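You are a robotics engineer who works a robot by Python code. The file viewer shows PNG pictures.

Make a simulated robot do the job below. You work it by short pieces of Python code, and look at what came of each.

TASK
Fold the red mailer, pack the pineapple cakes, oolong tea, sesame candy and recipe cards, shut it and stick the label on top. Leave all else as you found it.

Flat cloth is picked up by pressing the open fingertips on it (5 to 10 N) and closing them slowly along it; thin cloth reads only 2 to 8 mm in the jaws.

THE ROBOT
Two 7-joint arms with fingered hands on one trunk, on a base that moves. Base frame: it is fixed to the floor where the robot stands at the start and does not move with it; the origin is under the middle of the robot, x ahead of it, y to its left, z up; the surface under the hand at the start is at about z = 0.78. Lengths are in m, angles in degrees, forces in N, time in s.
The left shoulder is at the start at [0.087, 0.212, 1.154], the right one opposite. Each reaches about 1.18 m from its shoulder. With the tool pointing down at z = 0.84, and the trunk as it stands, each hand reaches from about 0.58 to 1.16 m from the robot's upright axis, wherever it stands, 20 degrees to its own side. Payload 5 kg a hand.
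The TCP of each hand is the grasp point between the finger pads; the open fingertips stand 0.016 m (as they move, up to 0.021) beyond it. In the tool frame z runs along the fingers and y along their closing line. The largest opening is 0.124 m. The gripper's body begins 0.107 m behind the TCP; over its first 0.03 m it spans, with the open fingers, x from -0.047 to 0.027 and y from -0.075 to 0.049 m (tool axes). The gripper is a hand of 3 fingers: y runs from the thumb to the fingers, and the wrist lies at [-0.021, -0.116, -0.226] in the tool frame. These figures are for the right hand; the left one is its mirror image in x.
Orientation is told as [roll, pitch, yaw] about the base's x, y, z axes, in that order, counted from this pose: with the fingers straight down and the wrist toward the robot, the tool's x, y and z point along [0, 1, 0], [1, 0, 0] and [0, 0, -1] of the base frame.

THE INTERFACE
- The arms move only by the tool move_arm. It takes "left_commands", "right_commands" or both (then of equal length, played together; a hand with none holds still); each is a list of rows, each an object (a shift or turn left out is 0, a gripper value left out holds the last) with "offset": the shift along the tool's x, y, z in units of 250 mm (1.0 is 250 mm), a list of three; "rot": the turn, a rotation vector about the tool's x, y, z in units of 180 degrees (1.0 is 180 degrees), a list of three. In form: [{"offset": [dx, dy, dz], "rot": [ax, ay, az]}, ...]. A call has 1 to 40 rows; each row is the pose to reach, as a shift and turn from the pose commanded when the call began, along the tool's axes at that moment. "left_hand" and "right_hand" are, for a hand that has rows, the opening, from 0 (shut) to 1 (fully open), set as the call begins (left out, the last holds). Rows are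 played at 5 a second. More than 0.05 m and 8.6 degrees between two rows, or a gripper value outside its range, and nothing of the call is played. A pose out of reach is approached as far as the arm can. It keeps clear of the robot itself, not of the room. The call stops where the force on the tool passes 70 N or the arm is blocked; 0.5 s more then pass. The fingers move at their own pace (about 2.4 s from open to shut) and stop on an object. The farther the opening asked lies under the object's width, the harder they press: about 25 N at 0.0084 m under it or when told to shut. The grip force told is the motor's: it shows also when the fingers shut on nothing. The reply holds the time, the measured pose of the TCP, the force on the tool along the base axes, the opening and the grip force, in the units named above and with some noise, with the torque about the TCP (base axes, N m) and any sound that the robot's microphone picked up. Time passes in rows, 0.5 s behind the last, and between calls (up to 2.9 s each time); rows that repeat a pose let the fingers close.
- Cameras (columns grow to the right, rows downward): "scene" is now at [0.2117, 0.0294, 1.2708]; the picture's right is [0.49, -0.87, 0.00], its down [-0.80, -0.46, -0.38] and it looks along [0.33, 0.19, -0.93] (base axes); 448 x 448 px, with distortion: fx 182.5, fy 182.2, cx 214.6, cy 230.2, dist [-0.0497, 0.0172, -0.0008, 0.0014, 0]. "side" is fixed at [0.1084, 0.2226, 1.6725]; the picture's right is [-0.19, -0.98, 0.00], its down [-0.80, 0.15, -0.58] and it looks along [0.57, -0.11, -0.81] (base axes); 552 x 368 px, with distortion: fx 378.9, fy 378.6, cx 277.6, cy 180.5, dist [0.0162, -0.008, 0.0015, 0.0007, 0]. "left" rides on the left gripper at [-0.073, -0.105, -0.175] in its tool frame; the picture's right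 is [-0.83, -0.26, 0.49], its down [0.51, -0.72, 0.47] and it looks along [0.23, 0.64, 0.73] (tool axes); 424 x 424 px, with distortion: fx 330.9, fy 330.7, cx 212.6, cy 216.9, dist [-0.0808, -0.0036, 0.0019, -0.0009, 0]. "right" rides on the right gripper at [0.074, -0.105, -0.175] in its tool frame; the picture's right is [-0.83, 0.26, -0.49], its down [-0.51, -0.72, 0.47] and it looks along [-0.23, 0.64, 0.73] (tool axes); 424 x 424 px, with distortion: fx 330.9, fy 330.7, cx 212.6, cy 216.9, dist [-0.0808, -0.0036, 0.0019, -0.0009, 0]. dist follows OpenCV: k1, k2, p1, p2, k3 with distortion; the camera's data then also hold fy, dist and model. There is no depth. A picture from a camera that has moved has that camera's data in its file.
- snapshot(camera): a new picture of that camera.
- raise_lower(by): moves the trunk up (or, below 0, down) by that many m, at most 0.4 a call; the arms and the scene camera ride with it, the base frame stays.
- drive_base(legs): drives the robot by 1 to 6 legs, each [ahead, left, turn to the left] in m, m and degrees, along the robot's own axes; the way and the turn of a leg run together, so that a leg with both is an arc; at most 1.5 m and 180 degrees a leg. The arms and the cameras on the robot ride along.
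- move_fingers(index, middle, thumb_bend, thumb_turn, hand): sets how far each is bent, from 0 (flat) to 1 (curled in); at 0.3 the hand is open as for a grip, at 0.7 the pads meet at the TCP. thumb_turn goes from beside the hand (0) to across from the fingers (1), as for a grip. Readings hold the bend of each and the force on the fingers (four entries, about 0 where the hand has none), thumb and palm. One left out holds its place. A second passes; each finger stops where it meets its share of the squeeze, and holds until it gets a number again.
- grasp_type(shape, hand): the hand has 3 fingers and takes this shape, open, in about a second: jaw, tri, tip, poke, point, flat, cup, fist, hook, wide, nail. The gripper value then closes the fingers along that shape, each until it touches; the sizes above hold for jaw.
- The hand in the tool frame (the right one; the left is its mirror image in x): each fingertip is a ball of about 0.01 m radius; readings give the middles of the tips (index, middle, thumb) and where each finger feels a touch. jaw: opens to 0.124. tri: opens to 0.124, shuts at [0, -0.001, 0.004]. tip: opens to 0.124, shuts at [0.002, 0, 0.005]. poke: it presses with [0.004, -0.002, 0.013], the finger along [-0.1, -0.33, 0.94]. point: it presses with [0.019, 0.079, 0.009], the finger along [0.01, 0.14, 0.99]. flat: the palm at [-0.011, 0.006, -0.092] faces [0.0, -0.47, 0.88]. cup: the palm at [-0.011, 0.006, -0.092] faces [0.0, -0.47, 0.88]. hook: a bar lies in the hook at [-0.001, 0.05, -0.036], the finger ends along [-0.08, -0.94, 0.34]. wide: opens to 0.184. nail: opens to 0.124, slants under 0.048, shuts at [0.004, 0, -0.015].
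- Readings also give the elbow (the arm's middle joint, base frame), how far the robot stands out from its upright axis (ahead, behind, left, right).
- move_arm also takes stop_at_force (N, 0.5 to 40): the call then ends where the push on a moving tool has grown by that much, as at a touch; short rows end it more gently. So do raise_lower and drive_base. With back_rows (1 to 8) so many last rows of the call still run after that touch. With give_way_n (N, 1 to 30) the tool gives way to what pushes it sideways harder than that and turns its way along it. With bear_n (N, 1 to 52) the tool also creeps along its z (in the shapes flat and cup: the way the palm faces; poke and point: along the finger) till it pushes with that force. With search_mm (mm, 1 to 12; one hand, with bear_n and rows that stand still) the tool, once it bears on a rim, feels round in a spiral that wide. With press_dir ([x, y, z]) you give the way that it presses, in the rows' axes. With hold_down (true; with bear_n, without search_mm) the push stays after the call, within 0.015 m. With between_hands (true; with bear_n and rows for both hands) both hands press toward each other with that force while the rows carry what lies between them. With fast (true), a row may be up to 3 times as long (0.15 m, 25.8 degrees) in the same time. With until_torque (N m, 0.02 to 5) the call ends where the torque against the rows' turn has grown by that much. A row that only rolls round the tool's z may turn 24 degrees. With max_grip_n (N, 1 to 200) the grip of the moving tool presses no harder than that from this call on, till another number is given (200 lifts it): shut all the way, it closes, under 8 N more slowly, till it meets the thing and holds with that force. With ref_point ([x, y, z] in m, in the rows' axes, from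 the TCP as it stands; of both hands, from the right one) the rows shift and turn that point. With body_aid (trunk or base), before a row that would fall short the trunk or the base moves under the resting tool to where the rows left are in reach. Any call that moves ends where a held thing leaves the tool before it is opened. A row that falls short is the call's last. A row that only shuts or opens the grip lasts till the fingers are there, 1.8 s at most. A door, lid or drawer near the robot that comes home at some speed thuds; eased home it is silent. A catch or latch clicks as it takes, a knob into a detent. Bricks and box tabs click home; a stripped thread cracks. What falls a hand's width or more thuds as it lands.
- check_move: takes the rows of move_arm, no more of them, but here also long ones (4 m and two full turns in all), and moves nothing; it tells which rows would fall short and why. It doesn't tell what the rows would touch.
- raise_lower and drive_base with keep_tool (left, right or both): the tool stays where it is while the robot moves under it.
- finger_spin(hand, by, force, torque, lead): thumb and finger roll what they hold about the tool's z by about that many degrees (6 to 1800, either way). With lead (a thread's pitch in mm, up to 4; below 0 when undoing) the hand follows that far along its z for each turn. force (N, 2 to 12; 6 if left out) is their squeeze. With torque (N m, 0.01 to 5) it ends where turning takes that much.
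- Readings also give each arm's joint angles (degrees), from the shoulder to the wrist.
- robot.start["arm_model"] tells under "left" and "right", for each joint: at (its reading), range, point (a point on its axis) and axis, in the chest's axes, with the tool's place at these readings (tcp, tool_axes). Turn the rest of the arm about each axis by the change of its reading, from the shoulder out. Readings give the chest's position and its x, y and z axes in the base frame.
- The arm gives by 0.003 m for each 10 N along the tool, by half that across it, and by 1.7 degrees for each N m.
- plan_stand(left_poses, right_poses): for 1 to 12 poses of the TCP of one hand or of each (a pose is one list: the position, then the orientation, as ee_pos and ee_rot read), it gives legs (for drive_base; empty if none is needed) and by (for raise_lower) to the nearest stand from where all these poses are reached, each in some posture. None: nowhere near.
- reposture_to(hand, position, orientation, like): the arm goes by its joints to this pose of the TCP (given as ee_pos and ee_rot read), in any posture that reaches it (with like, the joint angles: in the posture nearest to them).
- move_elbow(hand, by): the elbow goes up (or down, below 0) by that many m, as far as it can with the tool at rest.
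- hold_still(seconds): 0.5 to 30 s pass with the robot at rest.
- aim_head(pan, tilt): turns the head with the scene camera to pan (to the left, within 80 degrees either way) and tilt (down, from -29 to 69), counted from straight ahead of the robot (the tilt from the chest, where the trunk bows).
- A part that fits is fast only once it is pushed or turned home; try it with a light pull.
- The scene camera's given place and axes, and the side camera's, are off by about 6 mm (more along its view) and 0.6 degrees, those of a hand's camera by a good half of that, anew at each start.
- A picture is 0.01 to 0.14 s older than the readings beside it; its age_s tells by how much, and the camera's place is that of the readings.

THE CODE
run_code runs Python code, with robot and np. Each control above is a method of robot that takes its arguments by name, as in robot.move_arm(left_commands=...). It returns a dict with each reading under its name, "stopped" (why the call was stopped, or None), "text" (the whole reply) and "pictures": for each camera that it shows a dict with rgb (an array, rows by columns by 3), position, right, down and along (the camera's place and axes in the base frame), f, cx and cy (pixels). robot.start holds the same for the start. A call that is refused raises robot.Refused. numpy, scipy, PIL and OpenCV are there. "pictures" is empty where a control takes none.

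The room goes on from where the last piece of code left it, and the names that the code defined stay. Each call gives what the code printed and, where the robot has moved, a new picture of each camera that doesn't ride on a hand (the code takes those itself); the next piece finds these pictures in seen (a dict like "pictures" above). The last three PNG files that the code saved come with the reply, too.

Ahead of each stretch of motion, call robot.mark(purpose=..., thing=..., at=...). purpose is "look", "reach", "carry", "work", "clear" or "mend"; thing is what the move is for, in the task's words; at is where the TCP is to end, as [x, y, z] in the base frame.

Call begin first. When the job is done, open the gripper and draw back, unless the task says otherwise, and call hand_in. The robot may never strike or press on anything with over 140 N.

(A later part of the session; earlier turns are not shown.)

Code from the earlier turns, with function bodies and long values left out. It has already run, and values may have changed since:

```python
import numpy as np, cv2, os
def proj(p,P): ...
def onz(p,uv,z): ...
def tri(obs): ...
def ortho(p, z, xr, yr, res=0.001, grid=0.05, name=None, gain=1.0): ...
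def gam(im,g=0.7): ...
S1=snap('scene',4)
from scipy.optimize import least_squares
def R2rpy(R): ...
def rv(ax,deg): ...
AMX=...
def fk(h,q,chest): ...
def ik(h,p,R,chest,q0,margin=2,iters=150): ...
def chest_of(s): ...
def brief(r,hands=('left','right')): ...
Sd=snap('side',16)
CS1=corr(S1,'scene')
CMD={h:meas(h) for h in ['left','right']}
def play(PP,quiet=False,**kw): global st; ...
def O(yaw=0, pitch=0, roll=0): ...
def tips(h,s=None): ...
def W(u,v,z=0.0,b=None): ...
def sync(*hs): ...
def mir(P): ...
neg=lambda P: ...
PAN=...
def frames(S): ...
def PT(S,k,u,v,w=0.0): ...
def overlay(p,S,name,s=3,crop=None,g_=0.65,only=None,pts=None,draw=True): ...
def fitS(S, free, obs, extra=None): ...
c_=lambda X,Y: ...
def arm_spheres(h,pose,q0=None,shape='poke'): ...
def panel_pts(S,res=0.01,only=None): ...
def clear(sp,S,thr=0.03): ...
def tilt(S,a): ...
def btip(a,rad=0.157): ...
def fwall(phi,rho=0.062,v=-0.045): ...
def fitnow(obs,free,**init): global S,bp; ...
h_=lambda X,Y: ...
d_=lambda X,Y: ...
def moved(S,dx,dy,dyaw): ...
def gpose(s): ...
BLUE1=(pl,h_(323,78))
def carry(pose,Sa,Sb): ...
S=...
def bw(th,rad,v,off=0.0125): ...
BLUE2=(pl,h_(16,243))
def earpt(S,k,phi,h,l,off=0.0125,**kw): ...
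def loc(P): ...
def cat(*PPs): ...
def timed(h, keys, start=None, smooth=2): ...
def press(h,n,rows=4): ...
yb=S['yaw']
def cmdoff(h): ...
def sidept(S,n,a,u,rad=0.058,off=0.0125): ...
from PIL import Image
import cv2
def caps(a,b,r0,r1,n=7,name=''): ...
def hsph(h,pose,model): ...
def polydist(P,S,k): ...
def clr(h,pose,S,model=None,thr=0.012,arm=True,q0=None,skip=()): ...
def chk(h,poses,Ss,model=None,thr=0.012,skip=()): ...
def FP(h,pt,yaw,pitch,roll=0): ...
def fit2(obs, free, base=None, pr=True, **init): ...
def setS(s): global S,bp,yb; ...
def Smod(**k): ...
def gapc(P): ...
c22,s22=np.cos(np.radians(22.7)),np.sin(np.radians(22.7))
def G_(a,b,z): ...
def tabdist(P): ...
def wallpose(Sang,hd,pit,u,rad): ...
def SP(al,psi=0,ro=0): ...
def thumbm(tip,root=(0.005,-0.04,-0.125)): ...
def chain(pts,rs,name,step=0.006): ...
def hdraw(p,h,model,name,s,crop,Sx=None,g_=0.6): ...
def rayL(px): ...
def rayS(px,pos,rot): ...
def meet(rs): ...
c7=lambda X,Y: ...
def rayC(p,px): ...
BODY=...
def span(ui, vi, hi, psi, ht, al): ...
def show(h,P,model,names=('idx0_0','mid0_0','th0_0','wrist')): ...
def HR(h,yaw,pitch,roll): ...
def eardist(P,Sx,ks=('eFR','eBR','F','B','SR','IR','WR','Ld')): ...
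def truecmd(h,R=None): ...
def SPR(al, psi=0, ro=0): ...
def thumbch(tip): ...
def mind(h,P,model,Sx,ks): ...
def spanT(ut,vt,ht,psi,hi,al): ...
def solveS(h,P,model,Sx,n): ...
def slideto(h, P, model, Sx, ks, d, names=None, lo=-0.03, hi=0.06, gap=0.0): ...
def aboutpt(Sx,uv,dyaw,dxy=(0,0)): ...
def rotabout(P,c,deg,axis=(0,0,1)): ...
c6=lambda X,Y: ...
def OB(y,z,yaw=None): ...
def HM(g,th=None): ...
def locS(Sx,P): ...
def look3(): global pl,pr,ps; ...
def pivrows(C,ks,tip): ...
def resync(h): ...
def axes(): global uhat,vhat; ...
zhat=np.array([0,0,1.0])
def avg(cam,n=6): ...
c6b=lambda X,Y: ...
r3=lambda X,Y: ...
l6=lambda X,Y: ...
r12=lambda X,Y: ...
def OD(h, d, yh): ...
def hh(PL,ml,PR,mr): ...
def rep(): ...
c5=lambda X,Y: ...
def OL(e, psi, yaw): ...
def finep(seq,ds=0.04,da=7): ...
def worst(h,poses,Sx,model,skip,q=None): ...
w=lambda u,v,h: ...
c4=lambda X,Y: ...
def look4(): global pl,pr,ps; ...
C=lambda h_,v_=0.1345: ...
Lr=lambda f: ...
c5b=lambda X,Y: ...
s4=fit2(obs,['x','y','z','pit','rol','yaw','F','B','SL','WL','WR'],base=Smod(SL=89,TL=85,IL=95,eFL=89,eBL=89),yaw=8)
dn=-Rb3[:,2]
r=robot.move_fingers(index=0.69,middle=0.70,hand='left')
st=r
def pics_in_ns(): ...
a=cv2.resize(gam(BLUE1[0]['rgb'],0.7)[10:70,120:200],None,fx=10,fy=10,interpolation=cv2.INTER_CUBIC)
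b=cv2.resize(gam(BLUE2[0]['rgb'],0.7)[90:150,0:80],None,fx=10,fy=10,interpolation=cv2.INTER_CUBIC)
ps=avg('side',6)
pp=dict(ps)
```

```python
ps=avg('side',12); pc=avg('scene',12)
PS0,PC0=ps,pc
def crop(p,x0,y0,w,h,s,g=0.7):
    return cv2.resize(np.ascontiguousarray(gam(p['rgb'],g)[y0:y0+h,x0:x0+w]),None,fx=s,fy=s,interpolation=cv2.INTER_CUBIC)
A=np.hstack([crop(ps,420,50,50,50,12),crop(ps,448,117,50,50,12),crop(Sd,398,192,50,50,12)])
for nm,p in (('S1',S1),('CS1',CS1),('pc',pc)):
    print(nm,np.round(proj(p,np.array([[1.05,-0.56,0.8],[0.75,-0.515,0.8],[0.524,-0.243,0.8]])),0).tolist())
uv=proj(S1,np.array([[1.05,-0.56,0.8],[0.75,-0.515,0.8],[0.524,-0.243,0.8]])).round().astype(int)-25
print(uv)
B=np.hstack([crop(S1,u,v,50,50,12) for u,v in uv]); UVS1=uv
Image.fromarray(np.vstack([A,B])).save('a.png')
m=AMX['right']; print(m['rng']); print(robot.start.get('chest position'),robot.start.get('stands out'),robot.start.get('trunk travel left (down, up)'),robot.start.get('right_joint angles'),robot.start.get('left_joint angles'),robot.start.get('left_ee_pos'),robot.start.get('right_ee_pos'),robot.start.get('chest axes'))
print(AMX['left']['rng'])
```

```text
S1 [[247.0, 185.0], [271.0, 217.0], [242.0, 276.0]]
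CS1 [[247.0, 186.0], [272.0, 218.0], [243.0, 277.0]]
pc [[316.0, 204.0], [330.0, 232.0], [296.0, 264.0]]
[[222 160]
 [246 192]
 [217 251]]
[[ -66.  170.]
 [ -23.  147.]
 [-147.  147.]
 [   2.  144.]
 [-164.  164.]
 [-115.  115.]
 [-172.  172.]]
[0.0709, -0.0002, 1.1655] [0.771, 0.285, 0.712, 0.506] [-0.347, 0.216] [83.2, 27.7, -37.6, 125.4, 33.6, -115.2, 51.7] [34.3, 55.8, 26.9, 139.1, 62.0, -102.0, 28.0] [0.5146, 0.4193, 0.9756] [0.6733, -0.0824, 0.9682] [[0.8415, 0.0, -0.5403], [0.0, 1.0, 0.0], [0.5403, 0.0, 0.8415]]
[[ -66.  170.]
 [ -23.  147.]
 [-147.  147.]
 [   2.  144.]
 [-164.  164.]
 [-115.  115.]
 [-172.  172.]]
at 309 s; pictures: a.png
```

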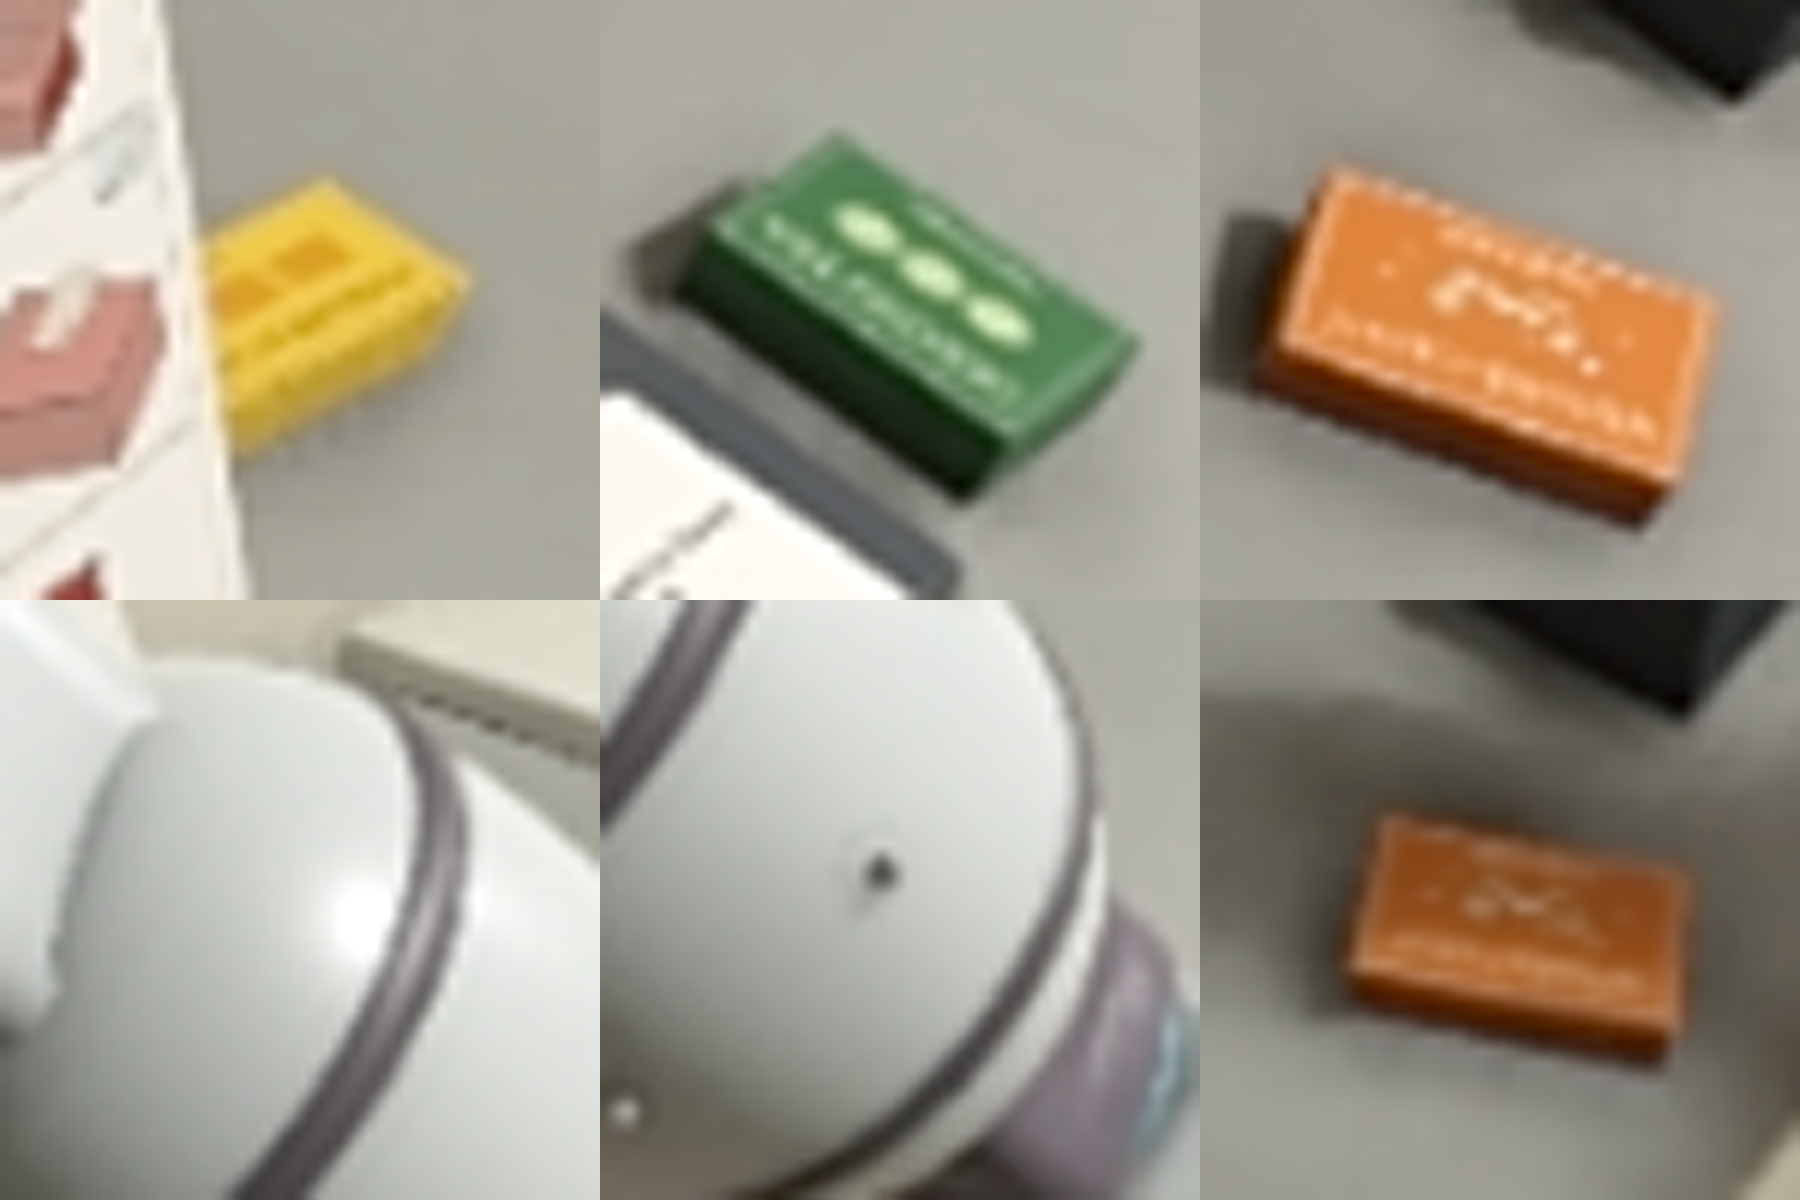

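```python
def cub(c,sx,sy,top):
    x,y,yaw,L,W_,H=c; a=np.radians(yaw); e1=np.array([np.cos(a),np.sin(a),0]); e2=np.array([-np.sin(a),np.cos(a),0])
    return np.array([x,y,0.780+H*top])+e1*sx*L/2+e2*sy*W_/2
def fitcub(obs,c0,fix=()):
    idx=[i for i in range(6) if i not in fix]
    def res(x):
        c=np.array(c0,float); c[idx]=x; out=[]
        for p,px,sx,sy,t in obs:
            if sx is None:   # a point on a long edge
                a,b=proj(p,np.array([cub(c,-1,sy,t),cub(c,1,sy,t)])); d=(b-a)/np.linalg.norm(b-a); q=np.array(px)-a; out.append([d[0]*q[1]-d[1]*q[0]])
            else: out.append(np.ravel(proj(p,cub(c,sx,sy,t)))-np.array(px))
        return np.concatenate(out)
    r=least_squares(res,np.array(c0,float)[idx],x_scale=np.array([.002,.002,1,.002,.002,.002])[idx]); c=np.array(c0,float); c[idx]=r.x
    print(np.round(c,4).tolist(),'res',np.round(r.fun,1).tolist()); return c
def px(X,Y,x0,y0,s): return ((X+0.5)/s-0.5+x0,(Y+0.5)/s-0.5+y0)
f=lambda X,Y:px(X-600,Y,448,117,12)
TEA=fitcub([(ps,f(835,132),1,-1,1),(ps,f(1138,340),-1,-1,1),(ps,f(1008,440),-1,1,1),(ps,f(705,228),1,1,1),(ps,f(675,290),1,1,0),(ps,f(968,505),-1,1,0)],[0.75,-0.515,30,0.09,0.05,0.03])
f=lambda X,Y:px(X-1200,Y,398,192,12); g=lambda X,Y:px(X-1200,Y-600,217,251,12)
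CANDY=fitcub([(Sd,f(1335,168),1,-1,1),(Sd,f(1718,292),-1,-1,1),(Sd,f(1678,478),-1,1,1),(Sd,f(1280,345),1,1,1),(Sd,f(1250,385),1,1,0),(Sd,f(1640,532),-1,1,0)],[0.524,-0.243,55,0.083,0.05,0.025])
_=fitcub([(S1,g(1385,815),1,-1,1),(S1,g(1692,870),-1,-1,1),(S1,g(1680,1025),-1,1,1),(S1,g(1345,970),1,1,1),(S1,g(1345,1005),1,1,0),(S1,g(1665,1068),-1,1,0)],CANDY)
f=lambda X,Y:px(X,Y,420,50,12)
CAKE=fitcub([(ps,f(325,178),1,1,1),(ps,f(472,280),1,-1,1),(ps,f(437,338),1,-1,0),(ps,f(225,398),None,-1,1),(ps,f(240,460),None,-1,0),(ps,f(200,245),None,1,1)],[1.05,-0.56,-60,0.095,0.05,0.03],fix=(3,))
f=lambda X,Y:px(X,Y,120,10,10); g=lambda X,Y:px(X-800,Y,0,90,10)
b1,b2=BLUE1[0],BLUE2[0]
CARDS=fitcub([(b1,f(490,176),-1,-1,1),(b1,f(472,280),-1,1,1),(b1,f(316,380),1,1,1),(b1,f(350,422),1,1,0),(b1,f(497,322),-1,1,0),(b1,f(524,228),-1,-1,0),
 (b2,g(947,172),-1,-1,1),(b2,g(938,285),-1,1,1),(b2,g(975,325),-1,1,0),(b2,g(992,215),-1,-1,0),(b2,g(845,455),1,1,0)],[1.12,-0.33,30,0.07,0.09,0.025])
def ab(P): return np.array([(P[0]-0.211)*c22+(P[1]-0.295)*s22,-(P[0]-0.211)*s22+(P[1]-0.295)*c22])
def xy(a,b): return np.array([0.211+a*c22-b*s22,0.295+a*s22+b*c22])
for n,c in (('tea',TEA),('candy',CANDY),('cake',CAKE),('cards',CARDS)): print(n,ab(c).round(3),round(c[2]-22.6,1))
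```

```text
[0.7478, -0.5077, 26.3228, 0.0891, 0.0533, 0.0239] res [0.1, 0.2, 0.1, 0.0, 0.1, 0.0, 0.1, -0.0, -0.3, 0.0, -0.0, -0.2]
[0.5322, -0.2479, 55.2798, 0.0848, 0.0501, 0.0224] res [-0.3, -0.4, -0.1, 0.3, -0.1, 0.2, 0.1, -0.4, 0.3, 0.5, 0.1, -0.2]
[0.5182, -0.2453, 55.1116, 0.0861, 0.0504, 0.0194] res [-0.4, -0.1, -0.2, 0.0, -0.1, 0.4, 0.4, -0.3, 0.1, 0.0, 0.2, 0.0]
[1.0568, -0.5553, -67.1901, 0.095, 0.0543, 0.025] res [0.1, 0.0, -0.1, -0.4, 0.1, 0.5, -0.6, 0.7, 0.1]
[1.1472, -0.3706, 20.5132, 0.0559, 0.0991, 0.0159] res [0.7, 0.9, 0.0, -0.3, 0.6, 0.4, 0.5, 0.7, 0.8, 0.2, 0.2, 0.1, -0.3, -0.0, -1.3, -0.2, -0.3, -0.4, -0.5, -0.8, -0.5, -0.3]
tea [ 0.185 -0.948] 3.7
candy [ 0.087 -0.625] 32.7
cake [ 0.452 -1.111] -89.8
cards [ 0.607 -0.975] -2.1
at 309 s; pictures: none, as the robot has not moved
```

```python
print([(n,np.round(c,3).tolist(),r) for n,c,r in BODY])
pts=[]
for t in np.linspace(0,1,4):
    c=xy(-0.42+0.09*t,0.02-0.92*t)
    pts+=[(c[0]+0.33*np.cos(a),c[1]+0.33*np.sin(a),0) for a in np.linspace(0,2*np.pi,36)]
overlay(pc,S,'a.png',2.5,None,0.7,pts=np.array(pts),draw=False)
```

```text
[('palm', [-0.023, -0.031, -0.128], 0.014), ('palm', [-0.023, -0.024, -0.124], 0.014), ('palm', [-0.023, -0.017, -0.12], 0.014), ('palm', [-0.023, -0.01, -0.117], 0.014), ('palm', [-0.023, -0.003, -0.113], 0.014), ('palm', [-0.023, 0.004, -0.109], 0.014), ('palm', [-0.023, 0.011, -0.105], 0.014), ('palm', [-0.023, 0.018, -0.102], 0.014), ('palm', [-0.023, 0.025, -0.098], 0.014), ('palm', [-0.023, 0.032, -0.094], 0.014), ('palm', [-0.023, 0.039, -0.09], 0.014), ('palm', [-0.016, -0.031, -0.128], 0.014), ('palm', [-0.016, -0.024, -0.124], 0.014), ('palm', [-0.016, -0.017, -0.12], 0.014), ('palm', [-0.016, -0.01, -0.117], 0.014), ('palm', [-0.016, -0.003, -0.113], 0.014),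 ('palm', [-0.016, 0.004, -0.109], 0.014), ('palm', [-0.016, 0.011, -0.105], 0.014), ('palm', [-0.016, 0.018, -0.102], 0.014), ('palm', [-0.016, 0.025, -0.098], 0.014), ('palm', [-0.016, 0.032, -0.094], 0.014), ('palm', [-0.016, 0.039, -0.09], 0.014), ('palm', [-0.01, -0.031, -0.128], 0.014), ('palm', [-0.01, -0.024, -0.124], 0.014), ('palm', [-0.01, -0.017, -0.12], 0.014), ('palm', [-0.01, -0.01, -0.117], 0.014), ('palm', [-0.01, -0.003, -0.113], 0.014), ('palm', [-0.01, 0.004, -0.109], 0.014), ('palm', [-0.01, 0.011, -0.105], 0.014), ('palm', [-0.01, 0.018, -0.102], 0.014), ('palm', [-0.01, 0.025, -0.098], 0.014), ('palm', [-0.01, 0.032, -0.094], 0.014), ('palm', [-0.01, 0.039, -0.09], 0.014), ('palm', [-0.004, -0.031, -0.128], 0.014), ('palm', [-0.004, -0.024, -0.124], 0.014), ('palm', [-0.004, -0.017, -0.12], 0.014), ('palm', [-0.004, -0.01, -0.117], 0.014), ('palm', [-0.004, -0.003, -0.113], 0.014), ('palm', [-0.004, 0.004, -0.109], 0.014), ('palm', [-0.004, 0.011, -0.105], 0.014), ('palm', [-0.004, 0.018, -0.102], 0.014), ('palm', [-0.004, 0.025, -0.098], 0.014), ('palm', [-0.004, 0.032, -0.094], 0.014), ('palm', [-0.004, 0.039, -0.09], 0.014), ('palm', [0.003, -0.031, -0.128], 0.014), ('palm', [0.003, -0.024, -0.124], 0.014), ('palm', [0.003, -0.017, -0.12], 0.014), ('palm', [0.003, -0.01, -0.117], 0.014), ('palm', [0.003, -0.003, -0.113], 0.014), ('palm', [0.003, 0.004, -0.109], 0.014), ('palm', [0.003, 0.011, -0.105], 0.014), ('palm', [0.003, 0.018, -0.102], 0.014), ('palm', [0.003, 0.025, -0.098], 0.014), ('palm', [0.003, 0.032, -0.094], 0.014), ('palm', [0.003, 0.039, -0.09], 0.014), ('palm', [0.009, -0.031, -0.128], 0.014), ('palm', [0.009, -0.024, -0.124], 0.014), ('palm', [0.009, -0.017, -0.12], 0.014), ('palm', [0.009, -0.01, -0.117], 0.014), ('palm', [0.009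, -0.003, -0.113], 0.014), ('palm', [0.009, 0.004, -0.109], 0.014), ('palm', [0.009, 0.011, -0.105], 0.014), ('palm', [0.009, 0.018, -0.102], 0.014), ('palm', [0.009, 0.025, -0.098], 0.014), ('palm', [0.009, 0.032, -0.094], 0.014), ('palm', [0.009, 0.039, -0.09], 0.014), ('palm', [0.016, -0.031, -0.128], 0.014), ('palm', [0.016, -0.024, -0.124], 0.014), ('palm', [0.016, -0.017, -0.12], 0.014), ('palm', [0.016, -0.01, -0.117], 0.014), ('palm', [0.016, -0.003, -0.113], 0.014), ('palm', [0.016, 0.004, -0.109], 0.014), ('palm', [0.016, 0.011, -0.105], 0.014), ('palm', [0.016, 0.018, -0.102], 0.014), ('palm', [0.016, 0.025, -0.098], 0.014), ('palm', [0.016, 0.032, -0.094], 0.014), ('palm', [0.016, 0.039, -0.09], 0.014), ('b1', [-0.012, -0.04, -0.148], 0.028), ('b3', [-0.018, -0.08, -0.185], 0.035), ('cam', [0.074, -0.105, -0.175], 0.022), ('wrist', [-0.021, -0.116, -0.226], 0.052)]
at 309 s; pictures: a.png
```

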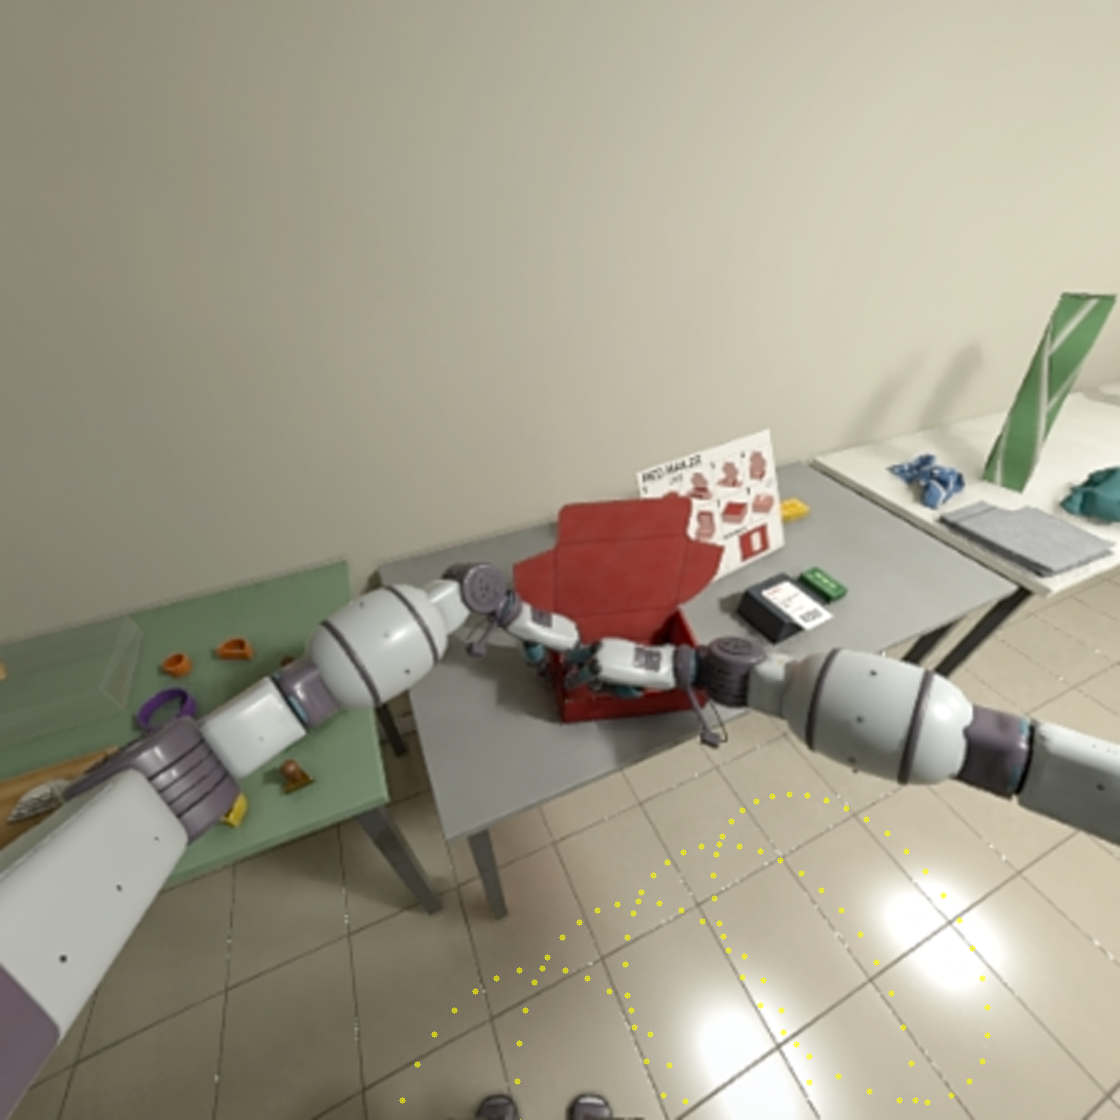

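```python
Image.fromarray(crop(Sd,315,5,190,200,6,0.6)).save('a.png')
Image.fromarray(crop(pc,245,160,110,110,11,0.6)).save('b.png')
Image.fromarray(crop(b1,130,0,180,90,8,0.6)).save('c.png')
```

```text
at 309 s; pictures: a.png, b.png, c.png
```

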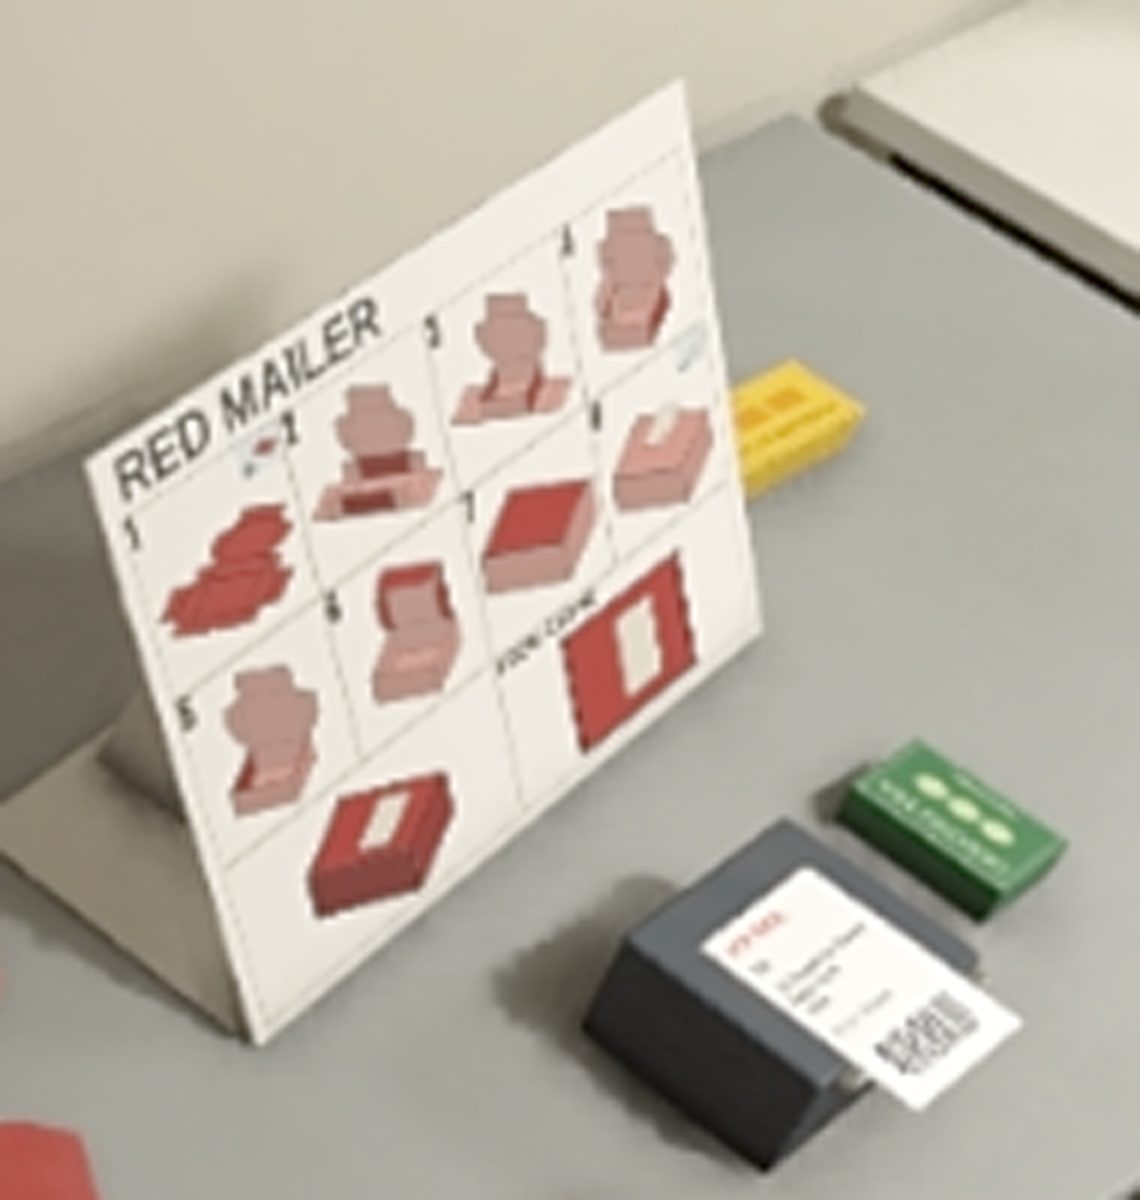

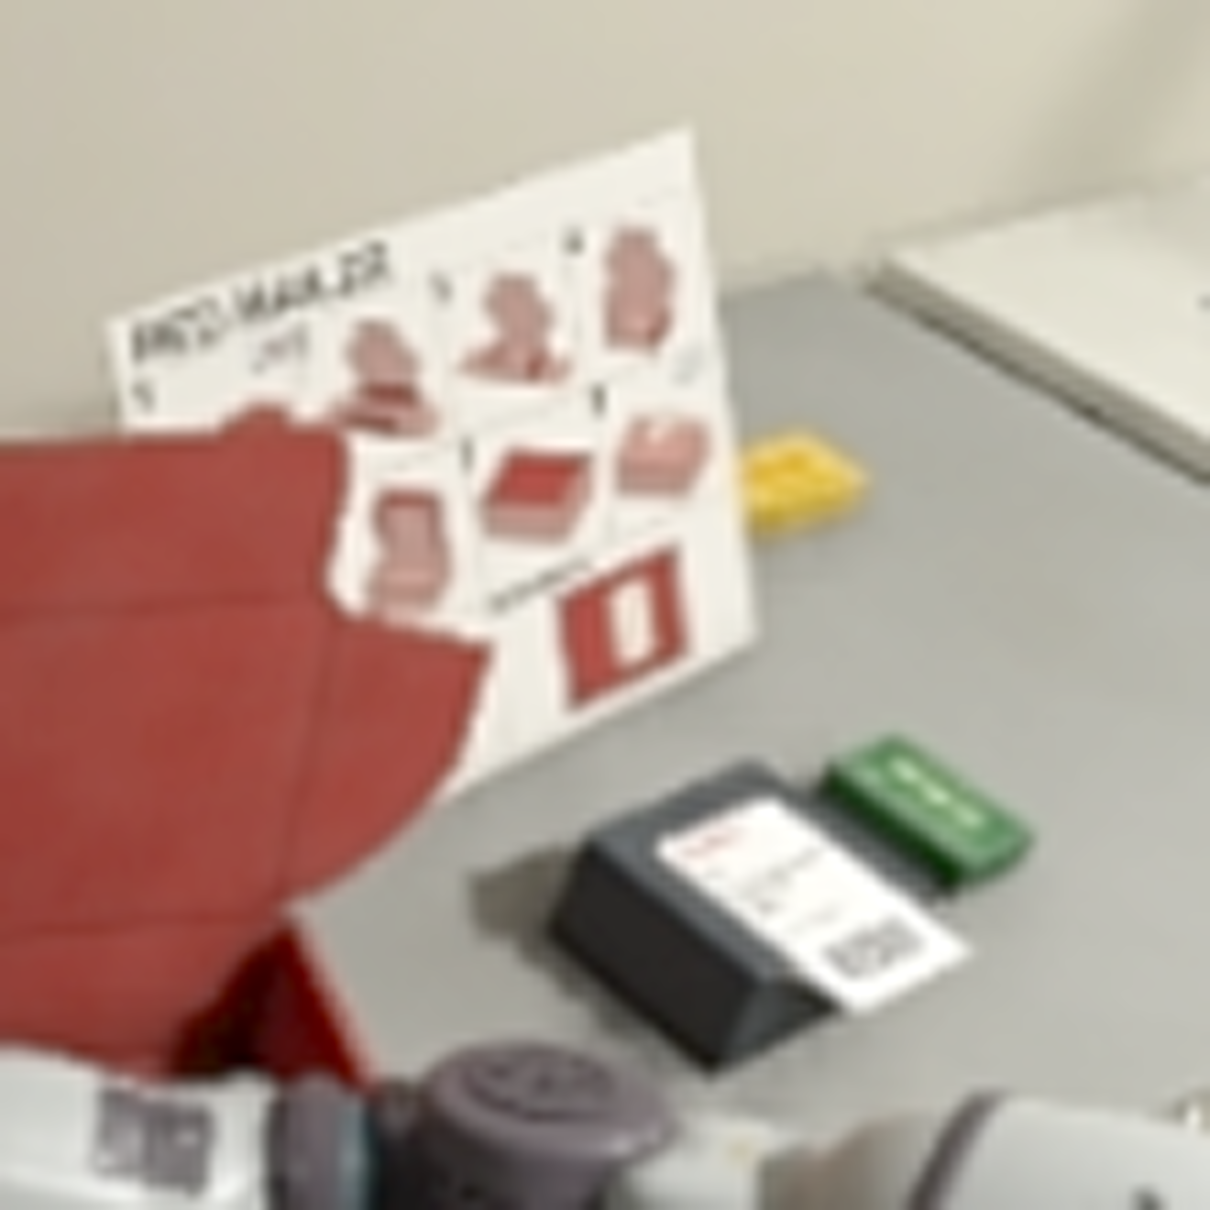

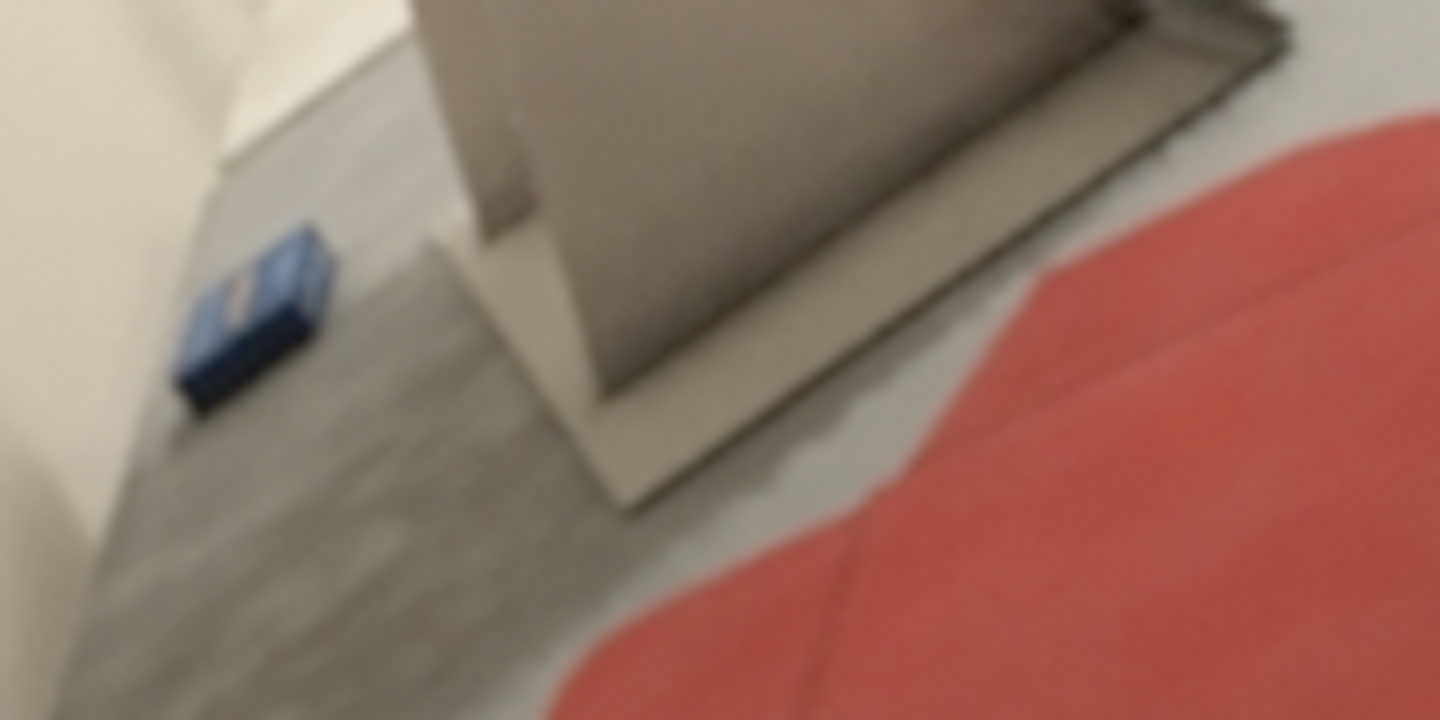

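```python
fa=lambda X,Y:px(X,Y,315,5,6); fb=lambda X,Y:px(X,Y,245,160,11); fc=lambda X,Y:px(X,Y,130,0,8)
# card: bottom-left x,y, heading of its normal-plane depth direction, width, height, lean
def cardpt(c,s,t):
    x,y,hd,Wd,Ht,ln=c; a=np.radians(hd); e1=np.array([np.cos(a),np.sin(a),0]); e2=np.array([np.sin(a),-np.cos(a),0])
    return np.array([x,y,0.783])+e2*s*Wd+(e1*np.sin(np.radians(ln))+zhat*np.cos(np.radians(ln)))*t*Ht
ob=[(Sd,fa(258,1045),0,0),(Sd,fa(83,462),0,1),(Sd,fa(684,78),1,1),(Sd,fa(764,632),1,0),(pc,fb(107,322),0,1),(pc,fb(692,127),1,1),(pc,fb(760,635),1,0)]
r=least_squares(lambda c:np.concatenate([np.ravel(proj(p,cardpt(c,s,t)))-np.array(u) for p,u,s,t in ob]),[0.7,-0.13,30,0.42,0.3,30],x_scale=[.002,.002,1,.002,.002,1]); CARD=r.x
print(CARD.round(3),r.fun.round(1))
for s,t in((0,0),(0,1),(1,1),(1,0)): P=cardpt(CARD,s,t); print(s,t,P.round(3),ab(P).round(3))
for nm,u in (('foot back left',fc(625,510)),('foot back right',fc(430,240)),('foot front left',fc(1290,40)),('strut1',fc(605,397)),('strut2',fc(487,245))): P=np.ravel(onz(b1,u,0.783)); print(nm,P.round(3),ab(P).round(3))
DISP=fitcub([(Sd,fa(787,818),1,-1,1),(Sd,fa(625,937),1,1,1),(Sd,fa(818,1092),-1,1,1),(Sd,fa(975,950),-1,-1,1),(Sd,fa(583,1028),1,1,0),(Sd,fa(768,1172),-1,1,0),
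  (pc,fb(752,758),1,-1,1),(pc,fb(585,840),1,1,1),(pc,fb(748,985),-1,1,1),(pc,fb(550,925),1,1,0),(pc,fb(710,1072),-1,1,0)],[0.66,-0.37,28,0.11,0.11,0.06])
print(ab(DISP))
LAB=[np.ravel(onz(Sd,fa(*u),0.78+DISP[5]+0.001)) for u in((700,947),(806,866),(1024,1022),(919,1110))]; print(np.round(LAB,4),[np.linalg.norm(LAB[i]-LAB[i-1]).round(4) for i in range(4)])
print([ (ab(np.ravel(onz(Sd,fa(*u),0.78))).round(3)) for u in((790,113),(700,152),(0,478))])
# the card's top view, rectified
ss,tt=np.meshgrid(np.linspace(0,1,1260),np.linspace(1,0,891)); P=cardpt(CARD,ss.reshape(-1,1),tt.reshape(-1,1))
uv=proj(ps,P).astype(np.float32); Image.fromarray(cv2.remap(gam(ps['rgb'],0.8),uv[:,0].reshape(ss.shape),uv[:,1].reshape(ss.shape),cv2.INTER_CUBIC)).save('a.png')
```

```text
[ 0.7   -0.127 31.018  0.426  0.302 30.627] [-0.1  0.1  0.3  0.1  0.2  0.4  0.4 -0.1 -0.4 -0.6 -0.6 -0.4 -0.3 -0.4]
0 0 [ 0.7   -0.127  0.783] [ 0.288 -0.578]
0 1 [ 0.832 -0.048  1.043] [ 0.44  -0.556]
1 1 [ 1.051 -0.413  1.043] [ 0.502 -0.978]
1 0 [ 0.919 -0.493  0.783] [ 0.35 -1.  ]
foot back left [ 0.854 -0.025  0.783] [ 0.469 -0.544]
foot back right [ 1.065 -0.371  0.783] [ 0.531 -0.944]
foot front left [ 0.692 -0.127  0.783] [ 0.281 -0.575]
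strut1 [ 0.891 -0.111  0.783] [ 0.47  -0.637]
strut2 [ 1.018 -0.322  0.783] [ 0.506 -0.881]
[0.6644, -0.3669, 28.3671, 0.1063, 0.1228, 0.0644] res [-0.2, 0.3, -0.2, 1.4, -0.1, -0.2, 0.7, 0.6, 0.1, -0.0, -0.3, -0.3, 0.0, -0.6, -0.2, -0.9, 1.1, -1.2, -0.5, -0.3, 0.1, -0.9]
[ 0.16286269 -0.78562292]
[[ 0.6738 -0.3212  0.8454]
 [ 0.7104 -0.3912  0.8454]
 [ 0.6059 -0.4457  0.8454]
 [ 0.5701 -0.3764  0.8454]] [np.float64(0.1175), np.float64(0.079), np.float64(0.1179), np.float64(0.0779)]
[array([ 0.694, -1.404]), array([ 0.696, -1.318]), array([ 0.691, -0.726])]
at 309 s; pictures: a.png
```

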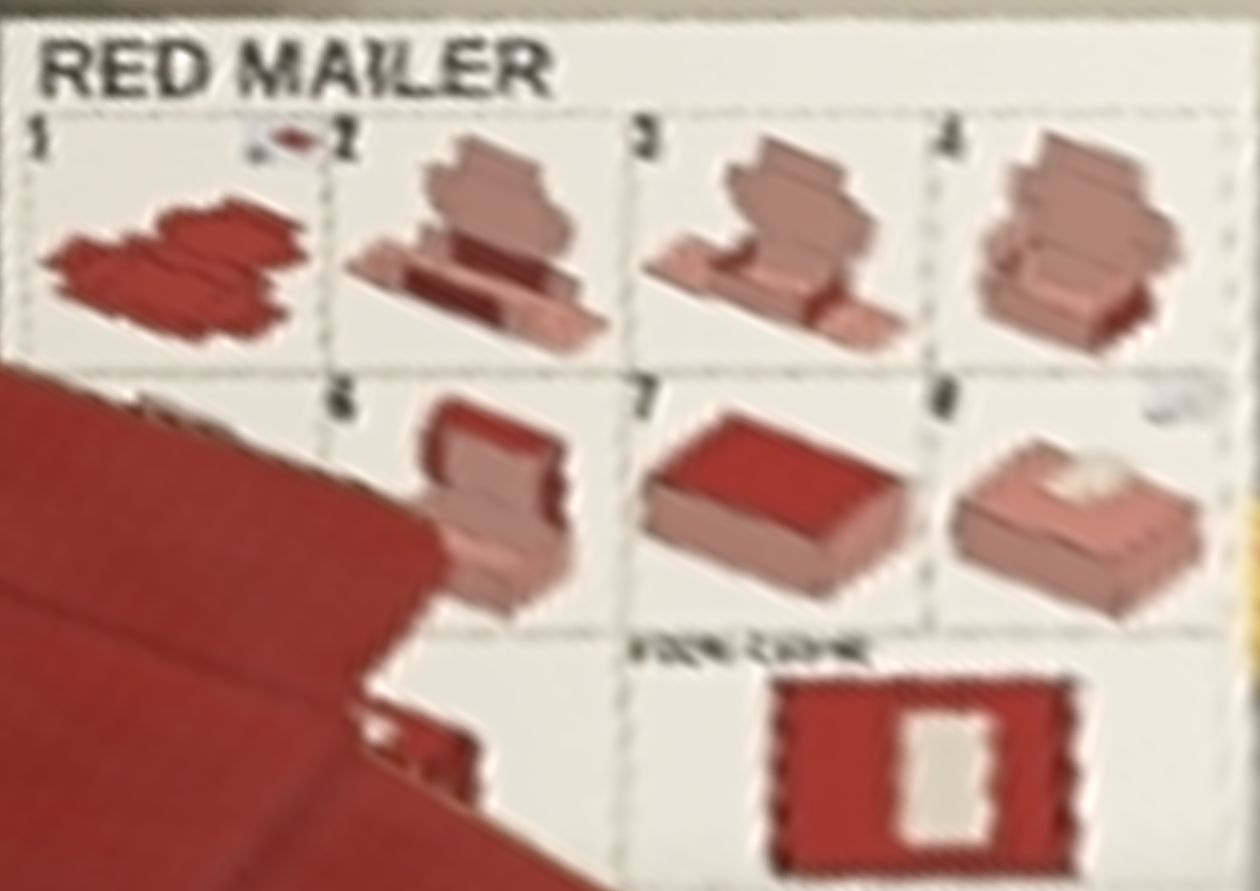

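```python
setS(dict(s4,pit=0,rol=0,z=0.7825,TL=100,IL=80,TR=100,IR=80)); axes()
def chest_at(x,y,hd,dz=0):
    # dz: trunk height relative to now
    f=-dz/0.185; fwd=0.014+0.057*f; pit=14.7+18*f
    R=rv([0,0,1],hd)@rv([0,1,0],pit)
    return (np.array([x,y,1.35+dz])+rv([0,0,1],hd)@[fwd,0,0], R.T)
def cubd(c,P):
    x,y,yaw,L,W_,H=c[:6]; z0=c[6] if len(c)>6 else 0.78
    q=(P-np.array([x,y,z0+H/2]))@rv([0,0,1],yaw); d=np.abs(q)-np.array([L,W_,H])/2
    return np.linalg.norm(np.maximum(d,0),axis=-1)+np.minimum(d.max(-1),0)
def cardd(P):
    o=cardpt(CARD,0,0); e1=cardpt(CARD,1,0)-o; e2=cardpt(CARD,0,1)-o; q=P-o
    s=np.clip(q@e1/(e1@e1),0,1); t=np.clip(q@e2/(e2@e2),0,1)
    return np.linalg.norm(q-s[:,None]*e1-t[:,None]*e2,axis=1)-0.003
_f=(cardpt(CARD,0.5,0)+0.093*np.array([np.cos(np.radians(31)),np.sin(np.radians(31)),0]))
OBS={'foot':[_f[0],_f[1],31,0.19,0.43,0.006],'struts':[_f[0],_f[1],31,0.16,0.27,0.13],'disp':DISP,'label':[0.64,-0.3836,28,0.118,0.079,0.002,0.844],'tea':TEA,'candy':CANDY,'cake':CAKE,'cards':CARDS,
     'table':[*xy(0.346,-0.702),22.6,0.692,1.404,0.04,0.74],'white':[*xy(0.33,-2.05),22.6,0.74,1.25,0.06,0.765],'green':[*xy(0.39,0.77),22.6,0.62,1.4,0.04,0.783],'wall':[*xy(1.195,-0.7),22.6,1.0,6,2.5,0.0]}
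def spheres(h,pose,model,chest,q0):
    q,e,pts=ik(h,pose[0],pose[1],chest,q0); _,_,_,axs=fk(h,q,chest)
    w=pts[5]; el=pts[3]; d=-axs[4] if (pts[3]-w)@axs[4]<0 else axs[4]
    sp=hsph(h,pose,model)+[('w0',w,0.06),('w1',w+d*0.08,0.05),('ball',w+d*0.16,0.088),('ball2',w+d*0.20,0.085),('fore',w+d*0.32,0.05),('fore2',w+d*0.38,0.05),('elbow',el,0.065),('upper',(el+pts[1])/2,0.06)]
    return sp,q,e
def clr2(h,pose,model,chest=None,q0=None,Sx=None,thr=0.03,skip=()):
    chest=chest_of(st) if chest is None else chest; q0=np.array(st[h+'_joint angles']) if q0 is None else q0; Sx=S if Sx is None else Sx
    sp,q,e=spheres(h,pose,model,chest,q0); C=np.array([c for n,c,r in sp]); r=np.array([r for n,c,r in sp]); D={k:cubd(c,C)-r for k,c in OBS.items()}; D['card']=cardd(C)-r
    Fr=frames(Sx)
    for k in PAN:
        R,t=Fr[k]; qq=(C-t)@R; poly=(np.array(PAN[k][3],np.float32)*1000).reshape(-1,1,2); d=np.full(len(C),9.0)
        for i in np.where(np.abs(qq[:,2])-r<thr)[0]:
            d[i]=np.hypot(max(0,-cv2.pointPolygonTest(poly,(float(qq[i,0]*1000),float(qq[i,1]*1000)),True)/1000),qq[i,2])-0.00125-r[i]
        D[k]=d
    return {k:(sp[d.argmin()][0],round(float(d.min()),3)) for k,d in D.items() if d.min()<thr and k not in skip},q,e
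def run2(h,poses,model,chest=None,q0=None,Sx=None,thr=0.03,skip=(),pr=False):
    best={}; q=q0; Q=[]
    for i,P in enumerate(poses):
        b,q,e=clr2(h,P,model,chest,q,Sx[i] if isinstance(Sx,list) else Sx,thr,skip); Q.append(q)
        if pr: print(i,P[0].round(3),q.round().astype(int),b,'ERR %.3f'%e if e>0.002 else '')
        for k,v in b.items():
            if k not in best or v[1]<best[k][1]: best[k]=(*v,i)
        if e>0.002: best['ERR']=(i,round(e,3))
    return best,np.array(Q)
def P3(c,z): return np.array([c[0],c[1],z])
G={'cake':(P3(CAKE,0.799),O(CAKE[2]+90)),'tea':(P3(TEA,0.799),O(TEA[2]+90)),'teaL':(P3(TEA,0.799),O(TEA[2])),'candy':(P3(CANDY,0.799),O(CANDY[2])),'cards':(P3(CARDS,0.799),O(CARDS[2]+90,5,0)),
   'cardsR':(P3(CARDS,0.799),O(CARDS[2]+90,5,15)),'cardsR2':(P3(CARDS,0.799),O(CARDS[2]+90,5,-15)),'boxL':(np.ravel(W(0.01,0.042,0.802)),O(yb+90)),'boxR':(np.ravel(W(0.01,-0.042,0.802)),O(yb+90))}
q00=np.array([70,35,-40,90,20,-40,20.])
for a_,b_,hd,dz in ((-0.33,-0.9,25,0),(-0.33,-0.95,25,0),(-0.33,-0.95,15,-0.1)):
    ch=chest_at(*xy(a_,b_),22.6+hd,dz); print(a_,b_,hd,dz)
    for k,P in G.items():
        b,q,e=clr2('right',P,HM(0.08 if k in('cake','tea','boxL','boxR') else 0.115),ch,q00,skip=('table',)); print('  ',k,q.round().astype(int),round(e,3),b)
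```

```text
-0.33 -0.9 25 0
   cake [ 19  60 -21 102  27 -59  56] 0.0 {'cake': ('th0_2', 0.011)}
   tea [ 47  73 -68 119  80 -35 -34] 0.0 {'disp': ('idx1_5', 0.019), 'tea': ('th0_2', 0.012)}
   teaL [  7  47 -28 132   1 -83  69] 0.0 {'tea': ('th0_2', 0.009)}
   candy [ 31  19 -56 118  -5 -87  52] 0.0 {'candy': ('th0_2', 0.012)}
   cards [ 71  40 -58  36 112 -66 -87] 0.0 {'cards': ('th0_2', 0.006), 'wall': ('w0', 0.011)}
   cardsR [ 80  27 -55   4 108 -84 -92] 0.028 {'cards': ('th0_2', 0.006), 'wall': ('wrist', -0.035)}
   cardsR2 [ 65  49 -61  56 112 -47 -87] 0.0 {'cards': ('th0_2', 0.006)}
   boxL [122 -10 -45  53  70 -97  10] 0.0 {}
   boxR [ 119   -2  -44   71   74 -103   19] 0.0 {}
-0.33 -0.95 25 0
   cake [ 23  54 -22 102  23 -64  55] 0.0 {'cake': ('th0_2', 0.011)}
   tea [ 49  67 -69 118  73 -38 -27] 0.0 {'disp': ('idx1_5', 0.019), 'tea': ('th0_2', 0.012)}
   teaL [ 12  40 -32 130  -2 -87  67] 0.0 {'tea': ('th0_2', 0.009)}
   candy [ 34  14 -57 113  -5 -88  52] 0.0 {'candy': ('th0_2', 0.012)}
   cards [ 72  37 -59  36 110 -64 -84] 0.0 {'cards': ('th0_2', 0.006), 'wall': ('w0', 0.011)}
   cardsR [ 81  24 -56   4 108 -82 -90] 0.028 {'cards': ('th0_2', 0.006), 'wall': ('wrist', -0.035)}
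   cardsR2 [ 67  46 -63  56 109 -46 -83] 0.0 {'cards': ('th0_2', 0.006)}
   boxL [126 -17 -44  39  68 -93   5] 0.0 {}
   boxR [ 120   -7  -44   62   71 -100   15] 0.0 {}
-0.33 -0.95 15 -0.1
   cake [ 46  48 -26 109  27 -77  47] 0.0 {'cake': ('th0_2', 0.011)}
   tea [ 67  61 -65 125  76 -53 -24] 0.0 {'disp': ('idx1_5', 0.019), 'tea': ('th0_2', 0.012)}
   teaL [  33   34  -38  139    2 -101   58] 0.0 {'tea': ('th0_2', 0.009), 'white': ('elbow', 0.008)}
   candy [  49    5  -63  119   -3 -100   47] 0.0 {'label': ('ball2', 0.024), 'candy': ('th0_2', 0.012)}
   cards [ 87  33 -60  48 104 -68 -72] 0.0 {'cards': ('th0_2', 0.006), 'wall': ('w0', 0.011)}
   cardsR [ 97  16 -59   9 105 -86 -83] 0.002 {'cards': ('th0_2', 0.006), 'wall': ('w0', -0.042)}
   cardsR2 [ 84  41 -64  65 100 -52 -72] 0.0 {'cards': ('th0_2', 0.006)}
   boxL [162 -21 -94  27 133 -76  -2] 0.039 {}
   boxR [147 -21 -42  37  78 -98   5] 0.0 {}
at 309 s; pictures: none, as the robot has not moved
```

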